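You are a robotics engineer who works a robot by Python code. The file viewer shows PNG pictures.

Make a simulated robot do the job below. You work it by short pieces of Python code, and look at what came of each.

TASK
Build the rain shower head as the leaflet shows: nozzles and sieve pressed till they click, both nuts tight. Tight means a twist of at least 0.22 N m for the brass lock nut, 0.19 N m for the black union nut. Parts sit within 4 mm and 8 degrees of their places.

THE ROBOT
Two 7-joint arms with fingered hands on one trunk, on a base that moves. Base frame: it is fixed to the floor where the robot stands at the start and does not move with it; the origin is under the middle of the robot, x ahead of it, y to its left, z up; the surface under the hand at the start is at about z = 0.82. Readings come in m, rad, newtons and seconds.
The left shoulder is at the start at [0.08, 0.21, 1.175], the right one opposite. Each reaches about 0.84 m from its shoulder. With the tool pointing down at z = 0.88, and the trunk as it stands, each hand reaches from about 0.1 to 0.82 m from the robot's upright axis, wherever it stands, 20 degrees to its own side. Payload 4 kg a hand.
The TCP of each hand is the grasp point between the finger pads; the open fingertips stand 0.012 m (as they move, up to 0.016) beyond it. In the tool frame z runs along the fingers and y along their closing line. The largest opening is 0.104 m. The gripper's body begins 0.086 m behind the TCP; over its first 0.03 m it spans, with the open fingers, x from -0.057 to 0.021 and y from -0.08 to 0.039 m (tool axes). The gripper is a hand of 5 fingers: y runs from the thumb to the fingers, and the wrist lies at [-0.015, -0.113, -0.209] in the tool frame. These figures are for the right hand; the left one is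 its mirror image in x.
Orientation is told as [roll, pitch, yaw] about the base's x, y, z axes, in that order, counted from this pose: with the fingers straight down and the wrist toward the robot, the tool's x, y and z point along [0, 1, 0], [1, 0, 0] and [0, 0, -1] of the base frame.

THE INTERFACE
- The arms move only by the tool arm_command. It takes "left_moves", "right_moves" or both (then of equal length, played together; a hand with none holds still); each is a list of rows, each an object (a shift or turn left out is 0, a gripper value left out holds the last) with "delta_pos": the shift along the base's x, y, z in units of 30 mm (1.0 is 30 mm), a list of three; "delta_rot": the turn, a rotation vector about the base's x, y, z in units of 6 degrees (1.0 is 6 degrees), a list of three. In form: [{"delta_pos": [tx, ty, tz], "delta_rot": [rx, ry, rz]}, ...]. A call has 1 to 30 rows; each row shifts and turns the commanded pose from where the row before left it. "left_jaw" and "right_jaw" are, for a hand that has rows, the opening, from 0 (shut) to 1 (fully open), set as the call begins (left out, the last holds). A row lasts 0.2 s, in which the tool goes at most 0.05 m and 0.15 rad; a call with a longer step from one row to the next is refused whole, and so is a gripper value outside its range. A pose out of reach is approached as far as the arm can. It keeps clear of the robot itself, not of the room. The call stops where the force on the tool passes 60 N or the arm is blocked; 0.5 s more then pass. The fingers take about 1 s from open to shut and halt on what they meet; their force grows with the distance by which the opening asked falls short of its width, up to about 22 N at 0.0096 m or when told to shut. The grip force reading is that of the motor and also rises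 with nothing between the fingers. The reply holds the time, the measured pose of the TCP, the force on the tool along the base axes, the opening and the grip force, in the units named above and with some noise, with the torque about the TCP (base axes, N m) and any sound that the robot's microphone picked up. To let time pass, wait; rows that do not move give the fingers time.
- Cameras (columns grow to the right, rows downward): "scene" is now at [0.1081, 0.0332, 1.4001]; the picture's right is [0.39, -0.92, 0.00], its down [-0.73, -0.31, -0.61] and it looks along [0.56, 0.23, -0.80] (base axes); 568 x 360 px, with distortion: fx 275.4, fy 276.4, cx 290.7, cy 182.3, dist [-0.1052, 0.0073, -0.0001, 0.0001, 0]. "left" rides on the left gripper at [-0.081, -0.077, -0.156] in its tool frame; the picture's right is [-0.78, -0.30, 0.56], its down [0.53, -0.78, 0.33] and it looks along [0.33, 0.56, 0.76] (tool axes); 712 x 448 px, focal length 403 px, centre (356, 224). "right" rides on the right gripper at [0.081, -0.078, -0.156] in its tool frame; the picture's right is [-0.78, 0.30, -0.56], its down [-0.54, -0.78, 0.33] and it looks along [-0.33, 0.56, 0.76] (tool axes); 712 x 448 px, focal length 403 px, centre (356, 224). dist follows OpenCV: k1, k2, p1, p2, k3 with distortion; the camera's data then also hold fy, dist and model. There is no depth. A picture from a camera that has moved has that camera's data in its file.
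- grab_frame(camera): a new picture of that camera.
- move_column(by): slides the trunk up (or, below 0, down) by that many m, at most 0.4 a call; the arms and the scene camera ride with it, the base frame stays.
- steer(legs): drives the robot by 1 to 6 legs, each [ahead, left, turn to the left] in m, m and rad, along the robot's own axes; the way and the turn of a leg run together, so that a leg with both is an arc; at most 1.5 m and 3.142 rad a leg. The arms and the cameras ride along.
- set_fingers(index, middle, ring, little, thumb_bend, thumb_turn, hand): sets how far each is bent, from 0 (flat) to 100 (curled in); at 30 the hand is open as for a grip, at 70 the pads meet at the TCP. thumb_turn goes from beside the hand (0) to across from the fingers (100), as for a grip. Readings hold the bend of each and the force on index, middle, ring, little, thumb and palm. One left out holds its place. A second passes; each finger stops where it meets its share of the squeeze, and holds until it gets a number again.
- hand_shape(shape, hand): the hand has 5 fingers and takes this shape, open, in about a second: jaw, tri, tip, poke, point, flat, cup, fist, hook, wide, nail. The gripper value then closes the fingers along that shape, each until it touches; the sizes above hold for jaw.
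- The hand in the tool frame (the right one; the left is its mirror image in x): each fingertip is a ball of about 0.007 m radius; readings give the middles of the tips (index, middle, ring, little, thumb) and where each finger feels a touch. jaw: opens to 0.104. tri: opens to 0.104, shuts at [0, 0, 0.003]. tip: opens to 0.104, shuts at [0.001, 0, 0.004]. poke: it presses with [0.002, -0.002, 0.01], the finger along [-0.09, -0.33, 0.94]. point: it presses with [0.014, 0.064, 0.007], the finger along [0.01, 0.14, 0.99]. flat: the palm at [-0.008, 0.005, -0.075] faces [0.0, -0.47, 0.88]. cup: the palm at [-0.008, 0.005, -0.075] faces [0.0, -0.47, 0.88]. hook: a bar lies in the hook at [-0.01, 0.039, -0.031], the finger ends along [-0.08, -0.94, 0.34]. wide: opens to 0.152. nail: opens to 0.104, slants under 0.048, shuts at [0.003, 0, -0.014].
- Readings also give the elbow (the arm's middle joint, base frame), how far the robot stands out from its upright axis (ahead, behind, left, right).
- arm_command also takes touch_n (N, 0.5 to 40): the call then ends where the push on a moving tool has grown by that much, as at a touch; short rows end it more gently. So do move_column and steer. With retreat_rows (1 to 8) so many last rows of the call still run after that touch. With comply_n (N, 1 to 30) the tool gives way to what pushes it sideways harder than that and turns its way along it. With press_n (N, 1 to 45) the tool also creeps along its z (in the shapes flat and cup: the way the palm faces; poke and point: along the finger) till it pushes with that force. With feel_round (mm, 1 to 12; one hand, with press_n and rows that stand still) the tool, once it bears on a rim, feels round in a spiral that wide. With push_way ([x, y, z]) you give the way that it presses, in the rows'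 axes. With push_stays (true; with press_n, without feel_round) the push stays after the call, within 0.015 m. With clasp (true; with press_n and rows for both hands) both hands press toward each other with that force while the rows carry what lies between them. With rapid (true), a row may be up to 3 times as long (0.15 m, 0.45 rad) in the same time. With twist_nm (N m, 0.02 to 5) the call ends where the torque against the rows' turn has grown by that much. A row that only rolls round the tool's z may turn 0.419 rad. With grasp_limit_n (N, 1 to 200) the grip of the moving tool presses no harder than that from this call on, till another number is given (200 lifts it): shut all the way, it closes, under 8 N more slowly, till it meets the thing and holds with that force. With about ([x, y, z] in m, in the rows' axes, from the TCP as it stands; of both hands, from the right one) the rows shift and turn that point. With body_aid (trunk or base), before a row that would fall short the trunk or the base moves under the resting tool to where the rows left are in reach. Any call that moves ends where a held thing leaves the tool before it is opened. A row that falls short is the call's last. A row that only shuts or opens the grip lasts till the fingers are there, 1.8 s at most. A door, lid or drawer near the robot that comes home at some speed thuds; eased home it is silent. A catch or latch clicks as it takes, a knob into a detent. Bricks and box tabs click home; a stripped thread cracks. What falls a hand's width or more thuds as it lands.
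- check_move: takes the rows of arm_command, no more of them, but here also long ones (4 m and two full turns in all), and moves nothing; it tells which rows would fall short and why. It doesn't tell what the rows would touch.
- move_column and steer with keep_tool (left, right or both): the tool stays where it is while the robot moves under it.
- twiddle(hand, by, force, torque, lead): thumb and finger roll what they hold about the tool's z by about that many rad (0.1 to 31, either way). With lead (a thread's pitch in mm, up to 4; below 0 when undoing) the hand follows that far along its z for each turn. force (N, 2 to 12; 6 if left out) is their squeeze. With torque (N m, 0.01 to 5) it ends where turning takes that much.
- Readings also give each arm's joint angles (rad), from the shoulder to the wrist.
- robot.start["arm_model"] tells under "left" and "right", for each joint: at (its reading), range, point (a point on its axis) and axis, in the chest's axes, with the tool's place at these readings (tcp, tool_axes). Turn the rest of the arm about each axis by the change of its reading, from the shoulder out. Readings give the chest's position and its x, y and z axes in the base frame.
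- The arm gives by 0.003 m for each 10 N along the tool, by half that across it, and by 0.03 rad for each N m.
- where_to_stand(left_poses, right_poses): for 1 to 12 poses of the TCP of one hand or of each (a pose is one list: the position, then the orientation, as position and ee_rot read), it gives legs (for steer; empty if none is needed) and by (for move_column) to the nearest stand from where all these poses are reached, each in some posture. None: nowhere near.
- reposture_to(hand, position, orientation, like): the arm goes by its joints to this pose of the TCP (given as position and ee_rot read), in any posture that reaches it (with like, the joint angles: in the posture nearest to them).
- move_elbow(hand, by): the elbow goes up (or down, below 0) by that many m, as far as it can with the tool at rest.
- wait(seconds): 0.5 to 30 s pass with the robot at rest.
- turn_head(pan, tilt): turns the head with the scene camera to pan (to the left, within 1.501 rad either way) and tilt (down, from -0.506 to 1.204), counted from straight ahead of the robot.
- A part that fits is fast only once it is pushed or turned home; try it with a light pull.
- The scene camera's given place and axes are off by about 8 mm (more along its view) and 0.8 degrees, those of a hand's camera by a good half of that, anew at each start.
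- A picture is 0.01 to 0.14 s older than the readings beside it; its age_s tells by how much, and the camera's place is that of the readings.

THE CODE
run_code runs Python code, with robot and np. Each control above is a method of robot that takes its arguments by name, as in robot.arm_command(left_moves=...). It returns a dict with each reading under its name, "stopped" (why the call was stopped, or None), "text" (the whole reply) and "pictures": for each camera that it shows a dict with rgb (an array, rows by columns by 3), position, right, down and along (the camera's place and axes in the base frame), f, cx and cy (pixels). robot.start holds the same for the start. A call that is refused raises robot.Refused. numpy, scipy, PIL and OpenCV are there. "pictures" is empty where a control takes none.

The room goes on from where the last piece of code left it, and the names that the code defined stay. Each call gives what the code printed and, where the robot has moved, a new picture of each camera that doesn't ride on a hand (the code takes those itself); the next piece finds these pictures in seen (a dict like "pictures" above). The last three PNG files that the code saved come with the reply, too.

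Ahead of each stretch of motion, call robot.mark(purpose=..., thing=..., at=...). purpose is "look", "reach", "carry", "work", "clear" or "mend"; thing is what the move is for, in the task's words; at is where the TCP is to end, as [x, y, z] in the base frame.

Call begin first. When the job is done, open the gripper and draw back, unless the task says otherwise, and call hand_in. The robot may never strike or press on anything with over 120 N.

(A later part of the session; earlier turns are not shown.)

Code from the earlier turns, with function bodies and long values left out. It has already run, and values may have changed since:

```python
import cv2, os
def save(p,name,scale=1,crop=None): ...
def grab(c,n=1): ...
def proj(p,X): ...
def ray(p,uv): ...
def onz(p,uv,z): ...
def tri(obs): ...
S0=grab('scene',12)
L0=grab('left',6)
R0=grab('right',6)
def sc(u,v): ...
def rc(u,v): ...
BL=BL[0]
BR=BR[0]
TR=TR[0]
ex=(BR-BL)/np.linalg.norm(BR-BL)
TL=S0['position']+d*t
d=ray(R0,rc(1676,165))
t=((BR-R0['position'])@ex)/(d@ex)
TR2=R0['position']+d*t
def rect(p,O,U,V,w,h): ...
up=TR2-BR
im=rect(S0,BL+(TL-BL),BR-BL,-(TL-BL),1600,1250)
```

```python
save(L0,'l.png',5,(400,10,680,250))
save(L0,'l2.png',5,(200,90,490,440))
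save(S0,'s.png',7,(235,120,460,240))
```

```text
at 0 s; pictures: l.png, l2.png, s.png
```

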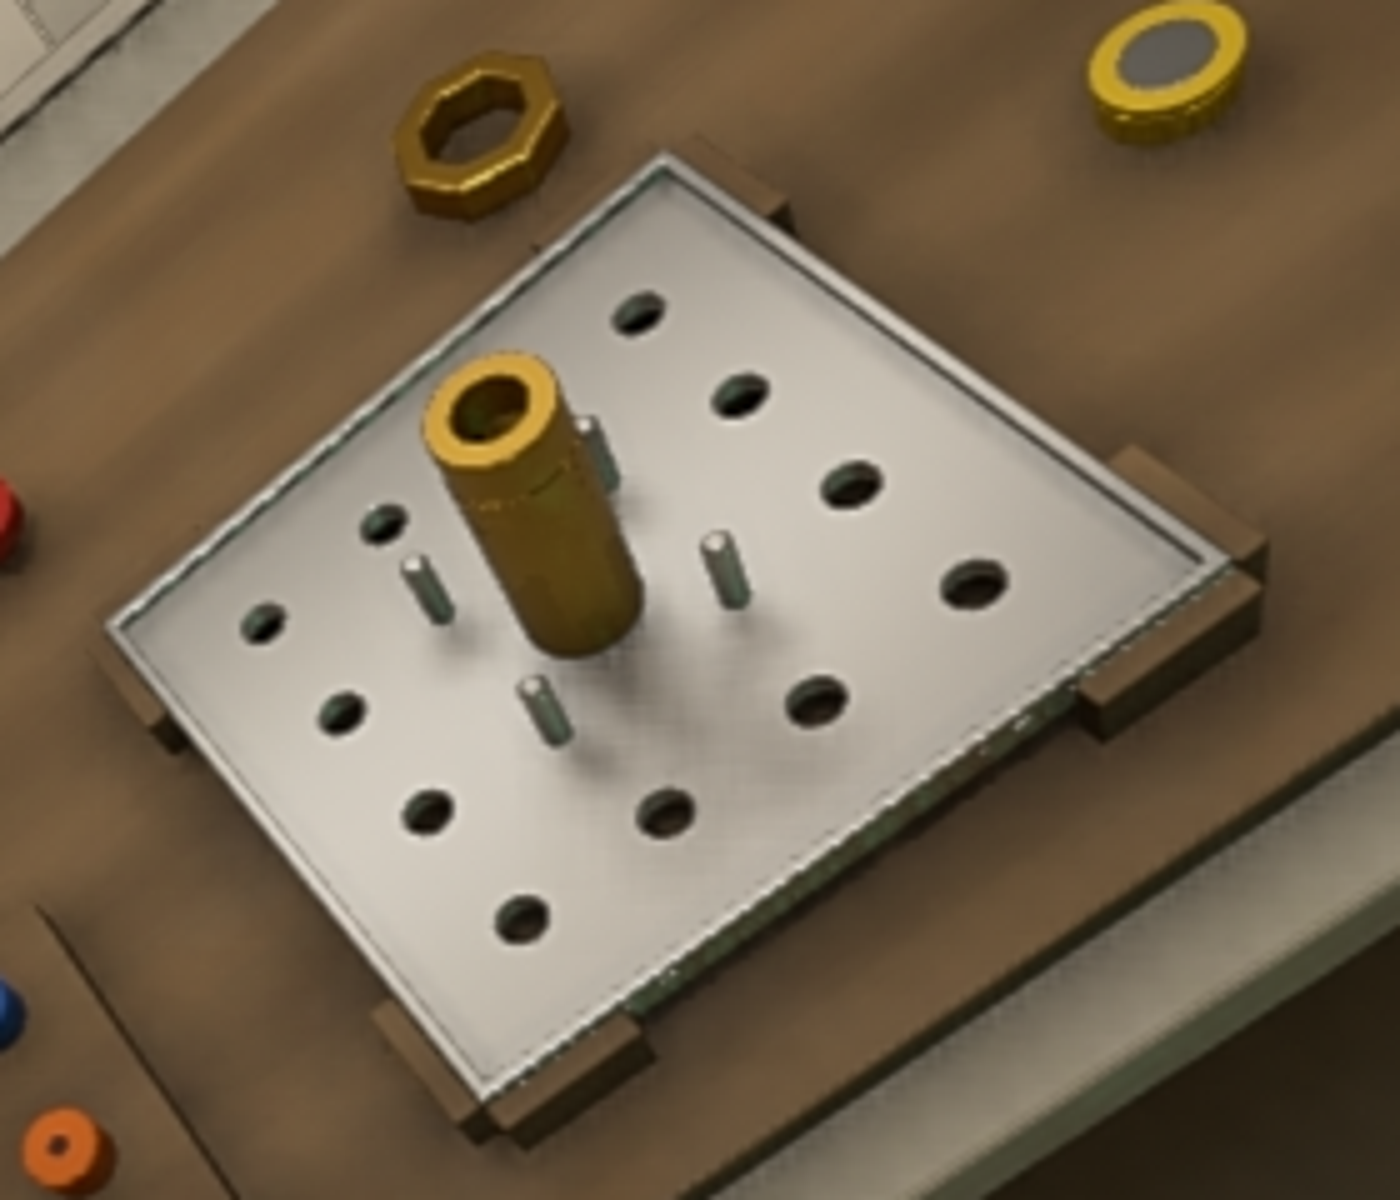

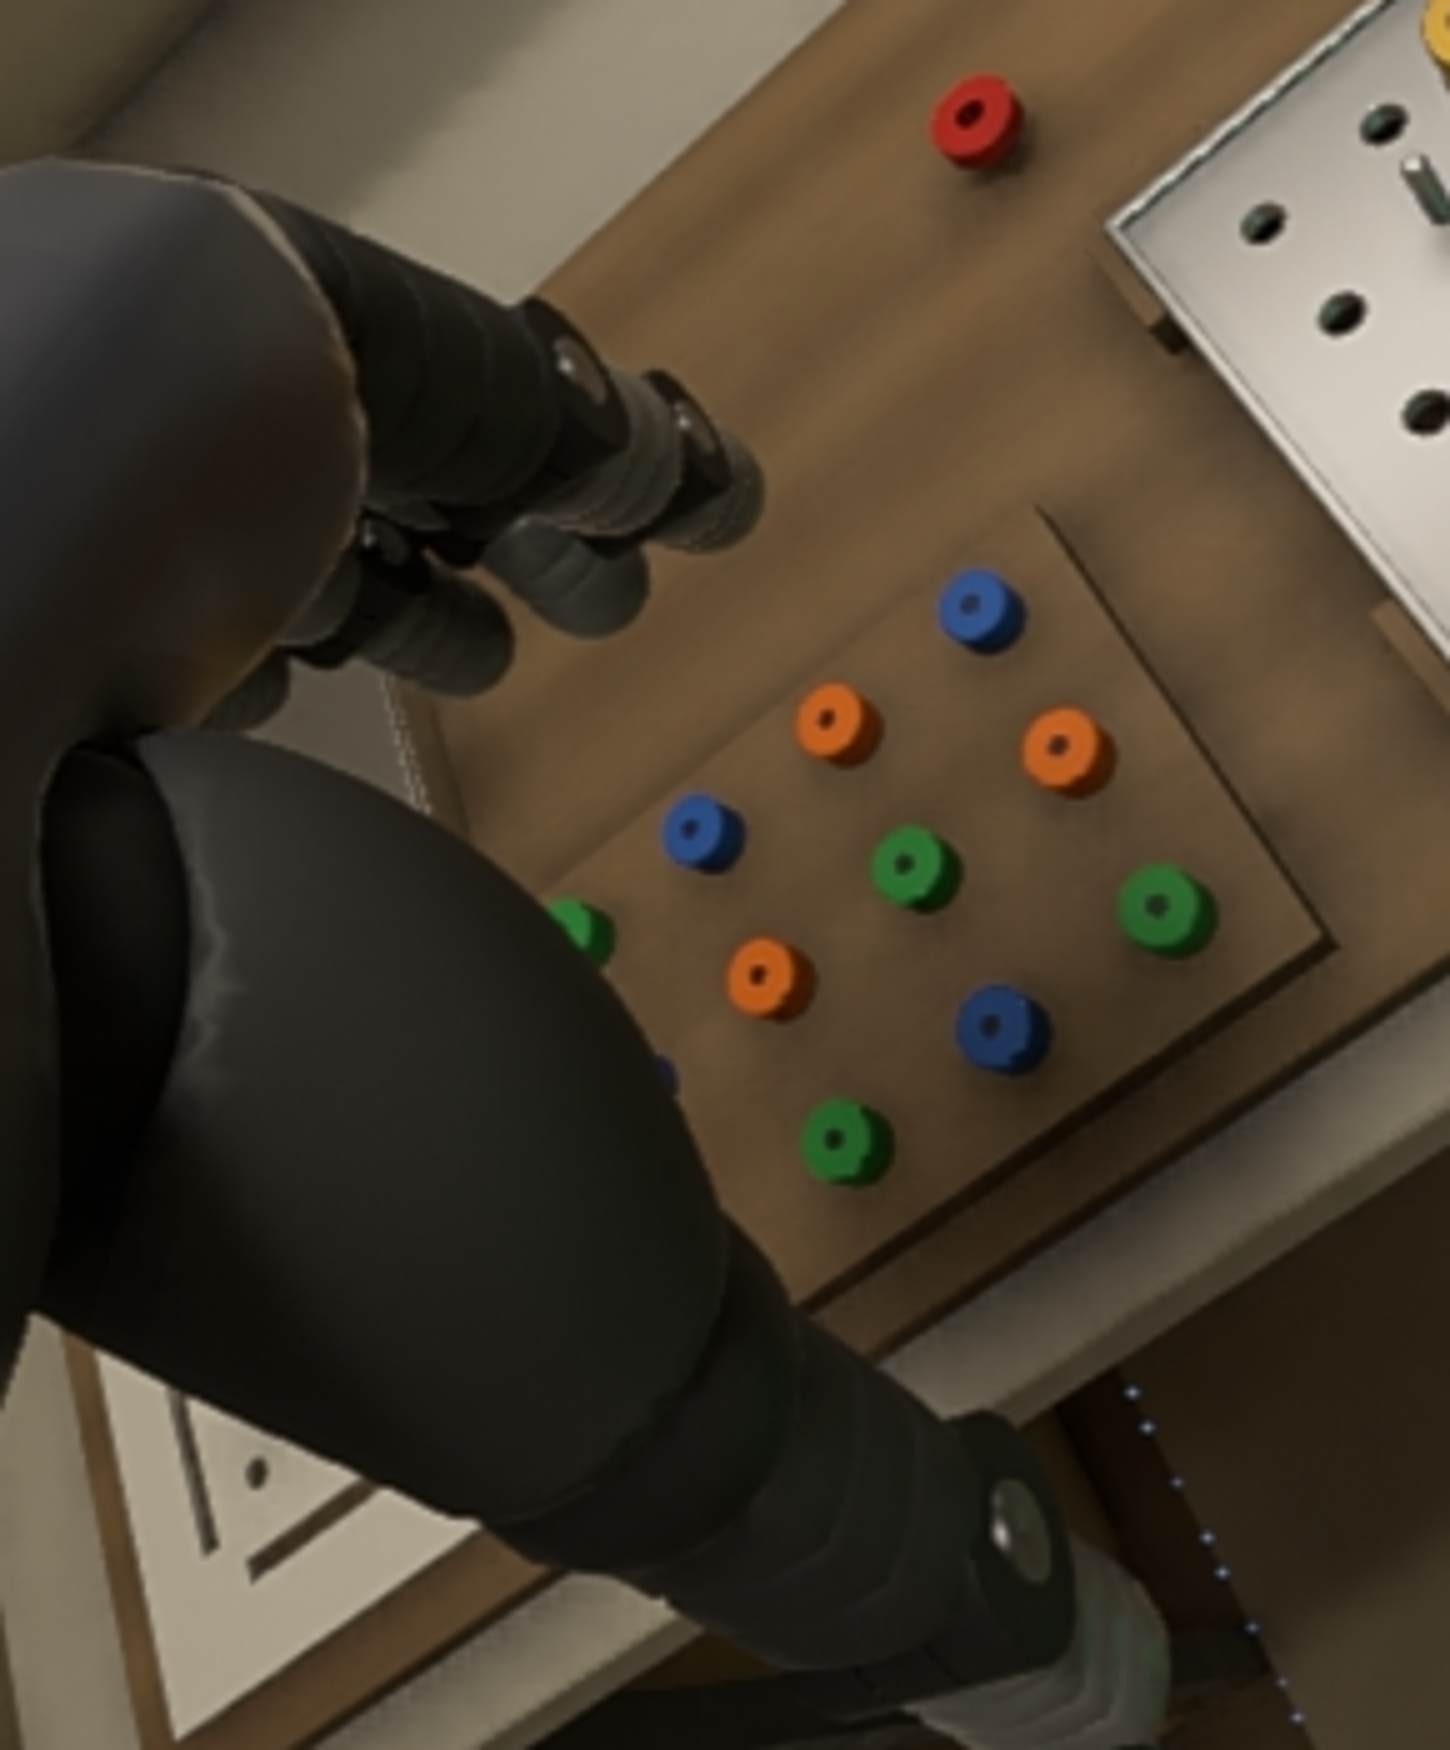

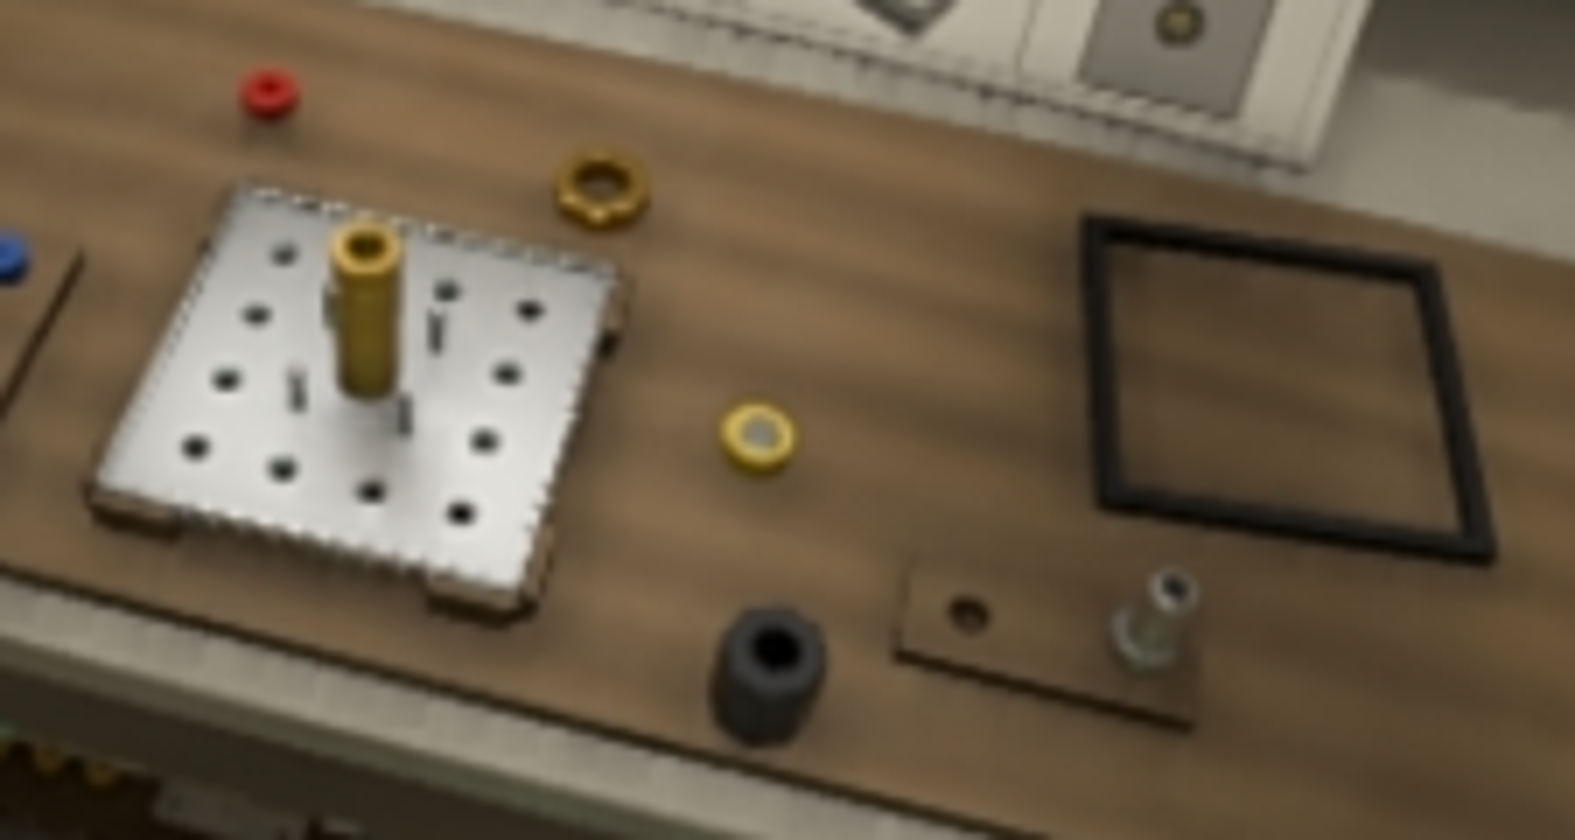

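```python
from scipy.spatial.transform import Rotation as Ro
from scipy.optimize import least_squares
from scipy import ndimage as ndi
def cr(x0,y0,s): return lambda u,v: np.array([x0+(u+.5)/s-.5,y0+(v+.5)/s-.5])
def darkc(p,uv,rad,frac=0.5):
    g=p['rgb'].astype(float).mean(2); uv=np.array(uv,float)
    for it in range(4):
        yy,xx=np.mgrid[0:g.shape[0],0:g.shape[1]]
        r=np.hypot(xx-uv[0],yy-uv[1]); m=r<=rad
        bg=np.median(g[(r>rad)&(r<rad+1.5)]); lo=g[m].min()
        hi=bg-(bg-lo)*0.15; th=bg-(bg-lo)*frac
        w=np.clip((hi-g[m])/(hi-th),0,1)
        uv=np.array([(w*xx[m]).sum(),(w*yy[m]).sum()])/w.sum()
    return uv
lc=cr(400,10,5); lc2=cr(200,90,5); s1=cr(235,120,7); s2=cr(105,90,8)
# holes (i: 0 near..3 far, j: 0 left..3 right)
HL={(0,0):(522,919),(1,0):(428,812),(2,0):(342,713),(3,0):(263,623),(3,1):(383,524),(3,3):(638,313),(2,3):(740,396),(1,3):(851,485),(0,3):(974,584),(0,2):(816,701),(0,1):(665,813)}
HS={(0,0):(195,447),(1,0):(226,380),(2,0):(256,315),(3,0):(284,255),(3,2):(446,291),(3,3):(529,310),(2,3):(507,373),(1,3):(484,441),(0,3):(460,513),(0,2):(371,491),(0,1):(283,469)}
hl={k:darkc(L0,lc(*v),9) for k,v in HL.items()}
hs={k:darkc(S0,s1(*v),3.2,0.9) for k,v in HS.items()}
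for k in hl:
    if k in hs: print(k,tri([(L0,hl[k]),(S0,hs[k])]))
NL={(2,3):(970,604),(1,3):(1058,746),(0,3):(1157,905),(2,2):(827,718),(1,2):(905,864),(0,2):(991,1026),(2,1):(690,829),(1,1):(758,975),(0,1):(834,1140)}
NS={(2,0):(711,452),(2,1):(820,477),(2,2):(930,502),(2,3):(1045,530),(1,0):(649,538),(1,1):(760,565),(1,2):(874,593),(1,3):(992,621),(0,0):(582,630),(0,1):(696,660),(0,2):(814,692),(0,3):(935,722)}
nl={k:lc2(*v) for k,v in NL.items()}; ns={k:s2(*v) for k,v in NS.items()}
for k in ns:
    if k in nl: print(k,tri([(L0,nl[k]),(S0,ns[k])]))
print('red',tri([(S0,s1(269,88)),(L0,lc2(969,115))]))
for n,uv,z in [('union top',s1(775,648),0.875),('joint top',s1(1173,589),0.88),('g1',s1(1083,215),.84),('g2',s1(1437,260),.84),('g3',s1(1497,552),.84),('g4',s1(1097,497),.84),('white',s2(353,467),.85),('cover',s2(640,190),.86)]:
    print(n,onz(S0,uv,z))
```

```text
(0, 0) (array([0.4599, 0.2553, 0.8597]), [array([0.7, 1.9]), array([ 0.4, -0.6])])
(1, 0) (array([0.4908, 0.2582, 0.8606]), [array([0.7, 1.5]), array([ 0.3, -0.6])])
(2, 0) (array([0.5221, 0.2613, 0.8611]), [array([0.5, 1. ]), array([ 0.2, -0.4])])
(3, 0) (array([0.5532, 0.2644, 0.8614]), [array([0.5, 0.7]), array([ 0.1, -0.3])])
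(3, 3) (array([0.5677, 0.1704, 0.8553]), [array([0.3, 0.5]), array([ 0.1, -0.2])])
(2, 3) (array([0.5359, 0.1673, 0.8552]), [array([0.4, 0.6]), array([ 0.1, -0.3])])
(1, 3) (array([0.5046, 0.164 , 0.8544]), [array([0.4, 0.8]), array([ 0.1, -0.3])])
(0, 3) (array([0.4736, 0.1606, 0.8527]), [array([0.5, 1.1]), array([ 0.2, -0.4])])
(0, 2) (array([0.47  , 0.1923, 0.8538]), [array([0.5, 1.1]), array([ 0.2, -0.4])])
(0, 1) (array([0.465 , 0.224 , 0.8564]), [array([0.6, 1.6]), array([ 0.3, -0.6])])
(2, 1) (array([0.4886, 0.4298, 0.8848]), [array([0.7, 2.2]), array([ 0.6, -0.8])])
(2, 2) (array([0.4943, 0.3914, 0.8827]), [array([0.8, 2. ]), array([ 0.5, -0.8])])
(2, 3) (array([0.5029, 0.3546, 0.8758]), [array([0.9, 1.8]), array([ 0.4, -0.7])])
(1, 1) (array([0.4517, 0.4286, 0.8805]), [array([0.3, 3.1]), array([ 0.9, -0.8])])
(1, 2) (array([0.457 , 0.3897, 0.8781]), [array([0.6, 2.6]), array([ 0.7, -0.8])])
(1, 3) (array([0.4637, 0.3512, 0.8743]), [array([0.7, 2.1]), array([ 0.5, -0.7])])
(0, 1) (array([0.4149, 0.4288, 0.8735]), [array([-0.3,  3.8]), array([ 1.3, -0.8])])
(0, 2) (array([0.4203, 0.3892, 0.8707]), [array([0.2, 3.5]), array([ 1.1, -0.9])])
(0, 3) (array([0.4249, 0.3485, 0.8703]), [array([0.5, 3. ]), array([ 0.9, -0.8])])
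red (array([0.6293, 0.3066, 0.8662]), [array([ 0. , -0.2]), array([0.3, 0.3])])
union top [0.4476 0.0439 0.875 ]
joint top [ 0.5159 -0.0714  0.88  ]
g1 [ 0.7164 -0.0164  0.84  ]
g2 [ 0.7512 -0.1584  0.84  ]
g3 [ 0.6097 -0.1903  0.84  ]
g4 [ 0.5765 -0.0468  0.84  ]
white [0.4507 0.6195 0.85  ]
cover [0.6086 0.6042 0.86  ]
at 0 s; pictures: none, as the robot has not moved
```

```python
R00=np.array([[0,1,0],[1,0,0],[0,0,-1.]]).T
def rotm(e): return Ro.from_euler('xyz',e).as_matrix()@R00
def eul(R): return Ro.from_matrix(R@R00.T).as_euler('xyz')
r=robot.grab_frame(camera='right'); print(r.keys()); print(r['text'])
save(R0,'r.png',5,(0,170,300,448))
save(R0,'r2.png',6,(230,240,410,420))
```

```text
dict_keys(['stopped', 'text', 'taken', 'pictures'])
taken
at 0 s; pictures: r.png, r2.png
```

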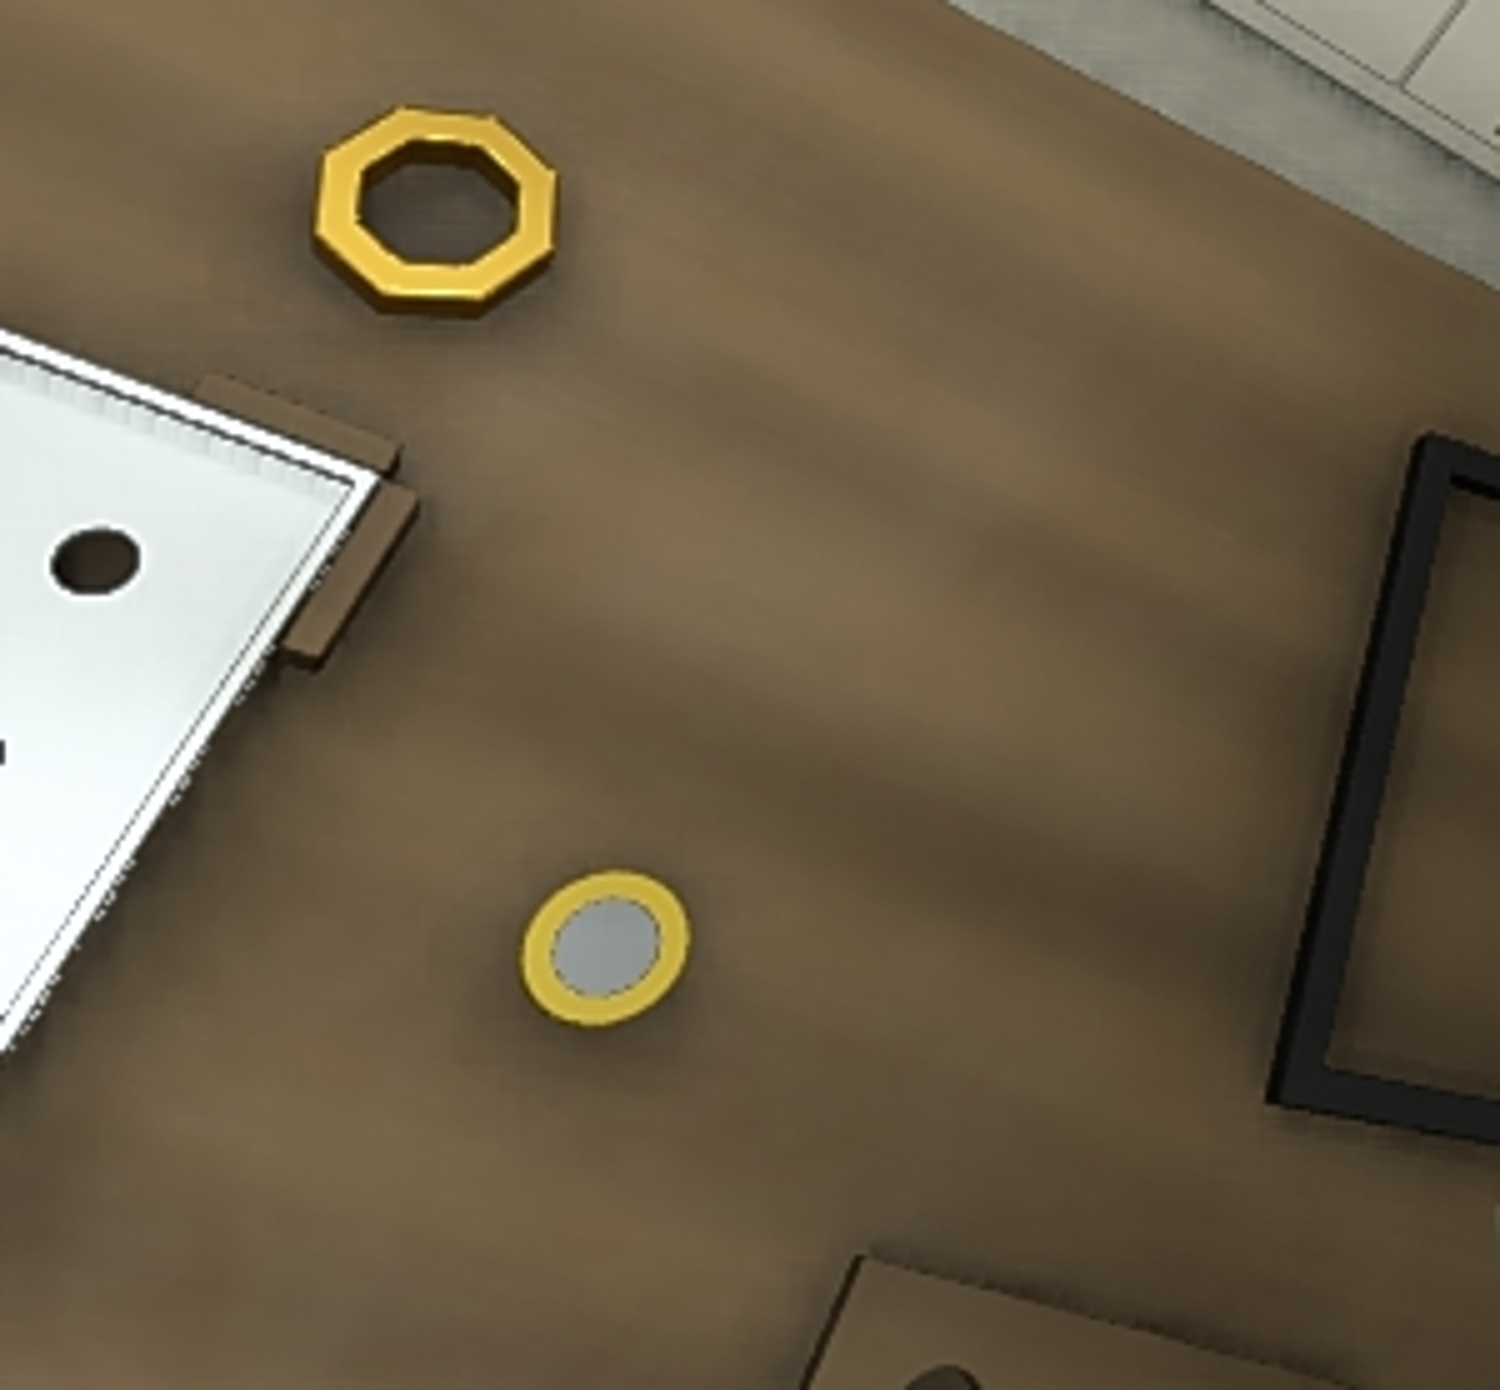

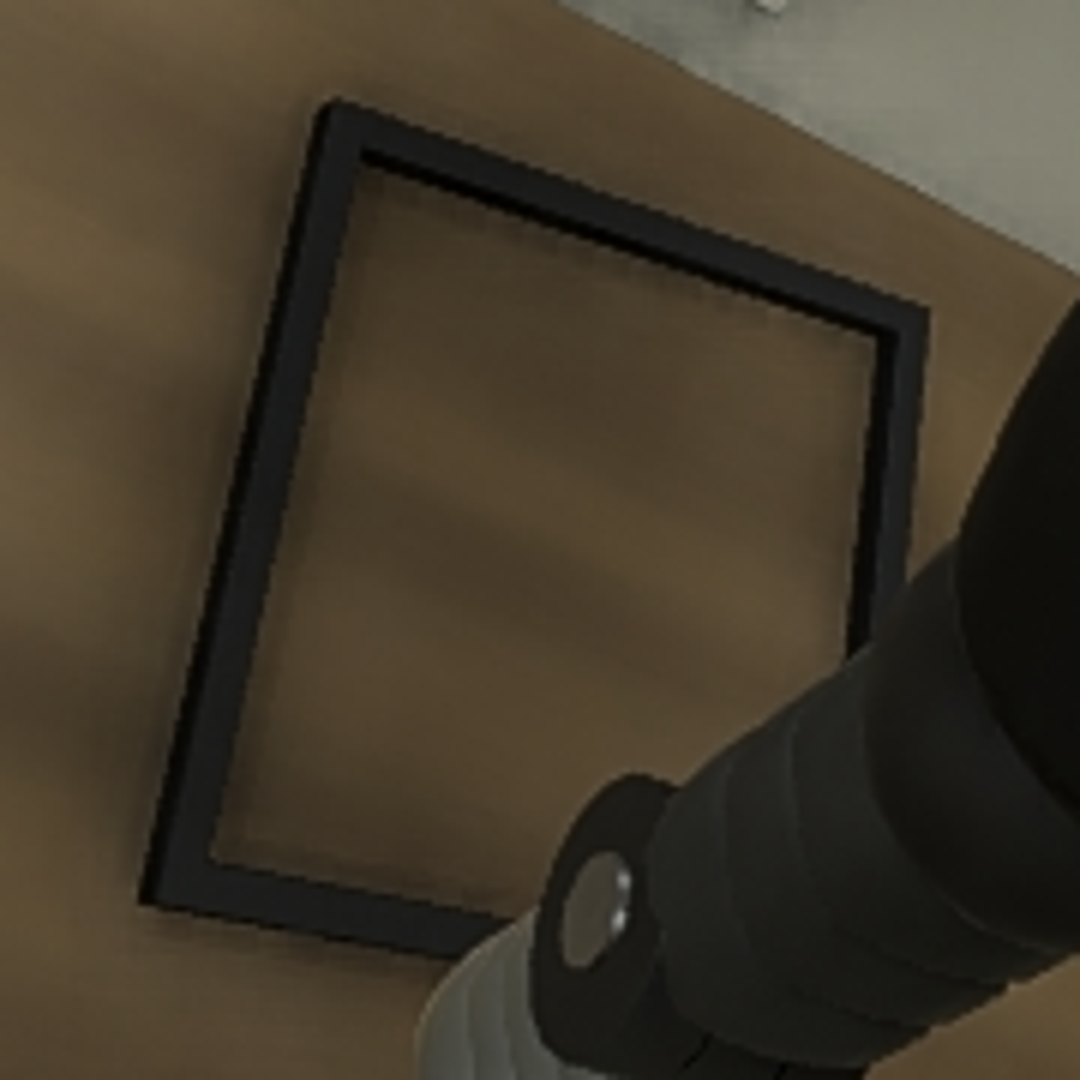

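```python
CAL={c:np.zeros(6) for c in ['scene','left','right']}
def corr(p,cam,d=None,e=None):
    d=CAL[cam] if d is None else d
    Rc=np.stack([p['right'],p['down'],p['along']],1)
    u,s,vt=np.linalg.svd(Rc); Rc=u@vt
    q=dict(p); pos=p['position']+Rc@d[:3]; R=Rc@Ro.from_rotvec(d[3:]).as_matrix()
    if e is not None:
        pos=pos+e[:3]; R=Ro.from_rotvec(e[3:]).as_matrix()@R
    q['position']=pos; q['right'],q['down'],q['along']=R.T
    return q
r1=cr(0,170,5); r2=cr(230,240,6)
VIEWS=[]
def addview(cam,p,obs): VIEWS.append((cam,p,obs))
o={('H',)+k:v for k,v in hl.items()}; o.update({('N',)+k:v for k,v in nl.items()})
o.update({'red':lc2(969,115),'nut':lc(474,122),'sieve':lc(1168,54),'tube':lc(490,409),'c33':lc(665,150),'c30':lc(103,625),'c00':lc(485,1105),'c03':lc(1232,561)})
addview('left',L0,o)
o={('H',)+k:v for k,v in hs.items()}; o.update({('N',)+k:v for k,v in ns.items()})
o.update({'red':s1(269,88),'nut':s1(602,181),'sieve':s1(759,432),'tube':s1(366,246),'g1':s1(1083,215),'g2':s1(1437,260),'g4':s1(1097,497)})
addview('scene',S0,o)
addview('right',R0,{('H',3,3):darkc(R0,r1(95,561),11),'nut':r1(437,202),'sieve':r1(605,947),'c33':r1(380,476),'g1':r2(338,98),'g2':r2(931,310),'g4':r2(155,905)})
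PL=np.array([0.515,0.212,0.85,0.1,0.032]); RK=np.array([0.46,0.41,0.86,0.1,0.04]); PTS={}
def hole(i,j,pl=None):
    pl=PL if pl is None else pl
    a,b=(i-1.5)*pl[4],(1.5-j)*pl[4]; c,s=np.cos(pl[3]),np.sin(pl[3])
    return np.array([pl[0]+c*a-s*b,pl[1]+s*a+c*b,pl[2]])
def noz(i,j,rk=None):
    rk=RK if rk is None else rk
    a,b=(i-1)*rk[4],(1.5-j)*rk[4]; c,s=np.cos(rk[3]),np.sin(rk[3])
    return np.array([rk[0]+c*a-s*b,rk[1]+s*a+c*b,rk[2]])
EXTRA=[]
def BA(verbose=True,sp=0.0003,sr=0.001):
    global PL,RK
    names=sorted({k for c,p,o in VIEWS for k in o if isinstance(k,str)})
    for n in names:
        if n not in PTS:
            ob=[(corr(p,c),o[n]) for c,p,o in VIEWS if n in o]
            PTS[n]=tri(ob)[0] if len(ob)>1 else onz(*ob[0],0.85)
    cams=['scene','left','right']
    x0=np.concatenate([CAL[c] for c in cams]+[PL,RK]+[PTS[n] for n in names]+[np.zeros(6*len(VIEWS))])
    def unpack(x):
        cal={c:x[6*i:6*i+6] for i,c in enumerate(cams)}
        pts={n:x[28+3*i:31+3*i] for i,n in enumerate(names)}
        return cal,x[18:23],x[23:28],pts,x[28+3*len(names):].reshape(-1,6)
    def res(x,det=False):
        cal,pl,rk,pts,E=unpack(x); out=[]; D=[]
        for (c,p,o),e in zip(VIEWS,E):
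            q=corr(p,c,cal[c],e); ks=list(o)
            X=np.array([pts[k] if isinstance(k,str) else (hole(*k[1:],pl) if k[0]=='H' else noz(*k[1:],rk)) for k in ks])
            d=proj(q,X)-np.array([o[k] for k in ks]); D.append(dict(zip(ks,d)))
            w=np.array([0.6 if isinstance(k,str) else (0.25 if k[0]=='H' else 0.5) for k in ks])
            out.append((d/w[:,None]).ravel()); out.append(e/np.array([sp]*3+[sr]*3))
        if det: return D
        out.append(cal['scene']/np.array([.005,.005,.008,.009,.009,.009]))
        for c in cams[1:]: out.append(cal[c]/np.array([.003,.003,.004,.005,.005,.005]))
        for n in names: out.append((pts[n]-PTS[n])/0.2)
        for f in EXTRA: out.append(np.atleast_1d(f(cal,pl,rk,pts)))
        return np.concatenate(out)
    s=least_squares(res,x0,x_scale=0.001,loss='soft_l1',f_scale=2)
    cal,pl,rk,pts,E=unpack(s.x); CAL.update(cal); PL=pl; RK=rk; PTS.update(pts)
    sd=np.sqrt(np.diag(np.linalg.inv(s.jac.T@s.jac)))
    if verbose:
        print('cost',s.cost); [print(c,CAL[c]) for c in cams]; print('PL',PL,sd[18:23]);print('RK',RK,sd[23:28])
        for i,n in enumerate(names): print(n,PTS[n],sd[28+3*i:31+3*i])
        for (c,p,o),D,e in zip(VIEWS,res(s.x,True),E):
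            print(c,'rms',round(float(np.sqrt(np.mean(np.square(list(D.values()))))),2),e,{k:np.round(v,1) for k,v in D.items() if np.abs(v).max()>1})
BA()
```

```text
cost 7.123224526968422
scene [ 0.001   0.0018  0.0102  0.0002  0.003  -0.0001]
left [-0.0022  0.0011  0.0019 -0.0052  0.0062 -0.003 ]
right [ 0.0025  0.0013 -0.0012 -0.0016  0.002  -0.0007]
PL [0.5215 0.2134 0.8434 0.1038 0.0325] [0.0037 0.0026 0.0066 0.0045 0.0005]
RK [0.4696 0.4224 0.8506 0.1042 0.0427] [0.0038 0.0048 0.0073 0.0055 0.0008]
c00 [0.4359 0.2805 0.8492] [0.0813 0.0129 0.1823]
c03 [0.4526 0.1311 0.8489] [0.0844 0.0582 0.1718]
c30 [0.5883 0.2966 0.8481] [0.1299 0.0173 0.1511]
c33 [0.6046 0.146  0.8469] [0.0047 0.0027 0.0067]
g1 [ 0.7194 -0.0181  0.8339] [0.007  0.0044 0.0084]
g2 [ 0.748  -0.1572  0.8387] [0.0077 0.0067 0.0083]
g4 [ 0.5763 -0.0475  0.8383] [0.0045 0.0045 0.0073]
nut [0.652  0.1676 0.8412] [0.0054 0.0027 0.0069]
red [0.6476 0.3119 0.8438] [0.0078 0.0037 0.0089]
sieve [0.5543 0.0741 0.8409] [0.0041 0.003  0.0068]
tube [0.5206 0.2133 0.913 ] [0.0044 0.0026 0.0063]
left rms 0.09 [ 0.      0.      0.     -0.0002  0.0002  0.0001] {}
scene rms 0.1 [ 0. -0. -0. -0. -0. -0.] {}
right rms 0.12 [-0.     -0.      0.     -0.0001  0.     -0.    ] {}
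at 0 s; pictures: none, as the robot has not moved
```

```python
ST=dict(robot.start); LOG=[]
def upd(r):
    ST.update({k:v for k,v in r.items() if k!='pictures'}); LOG.append(r['text']); return r
def pos(h): return np.array(ST[h+'_position'],float)
def rot(h): return rotm(ST[h+'_ee_rot'])
def yawR(deg,roll=0,pitch=0): return rotm(np.radians([roll,pitch,deg]))
def tips(h): return pos(h)+np.array(ST[h+'_fingertips'])@rot(h).T
def show(r,h):
    base=['clock',h+'_position',h+'_ee_rot',h+'_wrist_force',h+'_torque',h+'_grip_width',h+'_gripper_force',h+'_finger forces']
    print(' | '.join(f"{k.replace(h+'_','')}={r.get(k)}" for k in base))
    ex={k:v for k,v in r.items() if k not in robot.start and k not in('pictures',)}
    if r.get('stopped'): print('   STOP:',r['stopped'])
    if ex: print('   extra:',ex)
def path(p0,R0_,wps,v=0.035,w=0.13,ease=True,blend=0.02):
    """wps: list of (pos, R or None); smooth path -> list of (p,R)"""
    Ps=[np.array(p0,float)];Rs=[R0_]
    for p,R in wps: Ps.append(np.array(p,float)); Rs.append(Rs[-1] if R is None else R)
    dp=[];dr=[]
    for i in range(1,len(Ps)):
        rv=Ro.from_matrix(Rs[i]@Rs[i-1].T).as_rotvec(); d=Ps[i]-Ps[i-1]
        n=max(1,int(np.ceil(max(np.linalg.norm(d)/v,np.linalg.norm(rv)/w)*50)))
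        for k in range(1,n+1): dp.append(Ps[i-1]+d*k/n); dr.append(Ro.from_matrix(Ro.from_rotvec(rv*k/n).as_matrix()@Rs[i-1]).as_quat())
    dp=np.array([Ps[0]]+dp); dr=np.array([Ro.from_matrix(Rs[0]).as_quat()]+dr)
    for i in range(1,len(dr)):
        if dr[i]@dr[i-1]<0: dr[i]*=-1
    k=int(blend/v*50)*2+1 if ease else 1
    if k>1:
        pad=lambda a:np.concatenate([np.repeat(a[:1],k-1,0),a,np.repeat(a[-1:],k-1,0)])
        sm=lambda a:np.stack([np.convolve(pad(a)[:,j],np.ones(k)/k,'valid') for j in range(a.shape[1])],1)
        dp=sm(dp);dr=sm(dr)
    n=max(1,int(np.ceil((len(dp)-1)/50-1e-6)))
    idx=np.round(np.linspace(0,len(dp)-1,n+1)).astype(int)[1:]
    return [(dp[i],Ro.from_quat(dr[i]).as_matrix()) for i in idx]
def torows(p0,R0_,pl):
    rows=[];p,R=p0,R0_
    for q,Q in pl:
        rows.append({'delta_pos':[float(x) for x in (q-p)/0.03],'delta_rot':[float(x) for x in Ro.from_matrix(Q@R.T).as_rotvec()/np.radians(6)]}); p,R=q,Q
    return rows
def rowsto(h,wps,**k): return torows(pos(h),rot(h),path(pos(h),rot(h),wps,**k))
ZR={'delta_pos':[0,0,0],'delta_rot':[0,0,0]}
def cmd(h,rows,jaw=None,quiet=False,**k):
    a={h+'_moves':rows}
    if jaw is not None: a[h+'_jaw']=float(np.clip(jaw/0.104,0,1))
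    r=upd(robot.arm_command(**a,**k))
    if not quiet: show(r,h)
    return r
def go(h,wps,jaw=None,v=0.035,w=0.13,blend=0.02,hold=0,**k):
    return cmd(h,rowsto(h,wps,v=v,w=w,blend=blend)+[ZR]*hold,jaw,**k)
def chk(h,wps,**k):
    print(robot.check_move(**{h+'_moves':rowsto(h,wps,**k)})['text'])
print(noz(1,3),hole(0,0),hole(3,3))
for y in [-90,-60,-30,0,30,60]:
    print(y); chk('left',[(noz(1,3)+[0,0,.1],yawR(y)),(noz(1,3),None),(noz(1,3)+[0,0,.1],None),(hole(3,3)+[0,0,.1],None),(hole(3,3),None)],v=0.1,w=0.4)
robot.mark(purpose='reach',thing='orange nozzle',at=[float(x) for x in noz(1,3)])
r=upd(robot.hand_shape(shape='tip',hand='left')); print(r['text'])
L1=grab('left',2); save(L1,'l.png',2)
```

```text
[0.4763 0.3586 0.8506] [0.468  0.2568 0.8434] [0.575  0.17   0.8434]
-90
left hand would fall short: row 4, 5, 6, 7, 8, 9, 10 (row 4: joint 1, 2 at its end (1 is at the shoulder); short by 0.034 m and 0.314 rad; another posture of the arm reaches the last pose; with body_aid the robot looks for a place from which the rows are in reach)
left fingertips at the last pose, as now bent (base frame): [[0.568, 0.11, 0.841], [0.585, 0.109, 0.84], [0.602, 0.108, 0.844], [0.617, 0.111, 0.863], [0.574, 0.227, 0.842]]
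-60
left hand would fall short: row 3, 6, 7, 8, 9 (row 3: joint 1, 2 at its end (1 is at the shoulder); short by 0.003 m and 0.017 rad; another posture of the arm reaches the last pose; with body_aid the robot looks for a place from which the rows are in reach)
left fingertips at the last pose, as now bent (base frame): [[0.598, 0.115, 0.842], [0.613, 0.123, 0.841], [0.628, 0.131, 0.845], [0.64, 0.141, 0.864], [0.545, 0.22, 0.842]]
-30
left hand would fall short: row 5, 6, 7, 8 (row 5: joint 1, 2 at its end (1 is at the shoulder); short by 0.013 m and 0.0 rad; another posture of the arm reaches the last pose; with body_aid the robot looks for a place from which the rows are in reach)
left fingertips at the last pose, as now bent (base frame): [[0.621, 0.134, 0.841], [0.631, 0.148, 0.84], [0.64, 0.163, 0.844], [0.645, 0.177, 0.863], [0.523, 0.198, 0.842]]
0
left hand would fall short: row 5, 6, 7, 8 (row 5: joint 1, 2 at its end (1 is at the shoulder); short by 0.018 m and 0.0 rad; another posture of the arm reaches the last pose; with body_aid the robot looks for a place from which the rows are in reach)
left fingertips at the last pose, as now bent (base frame): [[0.632, 0.162, 0.841], [0.633, 0.179, 0.84], [0.634, 0.196, 0.844], [0.631, 0.211, 0.863], [0.515, 0.168, 0.842]]
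30
left hand would fall short: row 5, 6, 7, 8 (row 5: joint 1, 2 at its end (1 is at the shoulder); short by 0.058 m and 0.0 rad; another posture of the arm reaches the last pose; with body_aid the robot looks for a place from which the rows are in reach)
left fingertips at the last pose, as now bent (base frame): [[0.627, 0.192, 0.841], [0.62, 0.207, 0.84], [0.612, 0.223, 0.844], [0.602, 0.234, 0.863], [0.523, 0.139, 0.842]]
60
left hand would fall short: row 3, 4, 5, 6, 7, 8, 9 (row 3: joint 1, 2 at its end (1 is at the shoulder); short by 0.059 m and 0.367 rad; another posture of the arm reaches the last pose; with body_aid the robot looks for a place from which the rows are in reach)
left fingertips at the last pose, as now bent (base frame): [[0.608, 0.216, 0.842], [0.594, 0.225, 0.841], [0.58, 0.235, 0.845], [0.565, 0.239, 0.864], [0.545, 0.117, 0.842]]
clock: 0.9
left_position: [0.3478, 0.3342, 1.0608]
left_ee_rot: [-0.003, 0.004, 0.0]
left_wrist_force: [0.1, 0.4, 1.1]
left_torque: [-0.03, 0.02, 0.0]
left_grip_width: 0.1032
left_gripper_force: 0.0
left_shape: tip
left_bend: [31.0, 90.0, 92.0, 92.0, 30.0, 97.0]
left_finger forces: [0.0, 0.1, 0.1, 0.1, 0.1, 0.0]
left_fingertips: [[-0.0006, 0.0581, 0.0026], [0.0089, -0.0042, -0.0419], [0.0245, -0.0085, -0.0499], [0.0359, -0.0099, -0.0556], [0.0, -0.0597, 0.0025]]
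left_joint angles: [-1.656, -1.162, 2.386, 2.236, 1.337, -1.885, 0.417]
left_elbow: [0.0898, 0.4795, 1.0394]
right_position: [0.5911, 0.0164, 1.0894]
right_ee_rot: [-0.001, 0.001, 0.001]
right_wrist_force: [0.7, -0.8, 0.1]
right_torque: [0.01, 0.0, 0.02]
right_grip_width: 0.1037
right_gripper_force: 0.1
right_shape: jaw
right_bend: [30.0, 30.0, 30.0, 30.0, 30.0, 97.0]
right_finger forces: [0.0, 0.1, 0.0, 0.0, 0.0, 0.0]
right_fingertips: [[0.0059, 0.0573, 0.0026], [-0.0118, 0.059, 0.0037], [-0.0286, 0.0592, -0.0007], [-0.0436, 0.0566, -0.0187], [-0.0003, -0.059, 0.0027]]
right_joint angles: [-0.129, 1.335, -0.621, 1.241, 0.326, -1.861, 0.688]
right_elbow: [0.3663, -0.1836, 1.0883]
trunk travel left (down, up): [-0.55, 0.29]
robot x, y, heading: [-0.0004, -0.0021, -0.0]
stands out: [0.667, 0.27, 0.552, 0.281]
chest position: [0.0032, 0.0014, 1.1743]
chest axes: [[1.0, 0.0, -0.0024], [0.0, 1.0, -0.0013], [0.0024, 0.0013, 1.0]]
head pan, tilt: [0.398, 0.916]
at 1 s; pictures: scene, l.png
```

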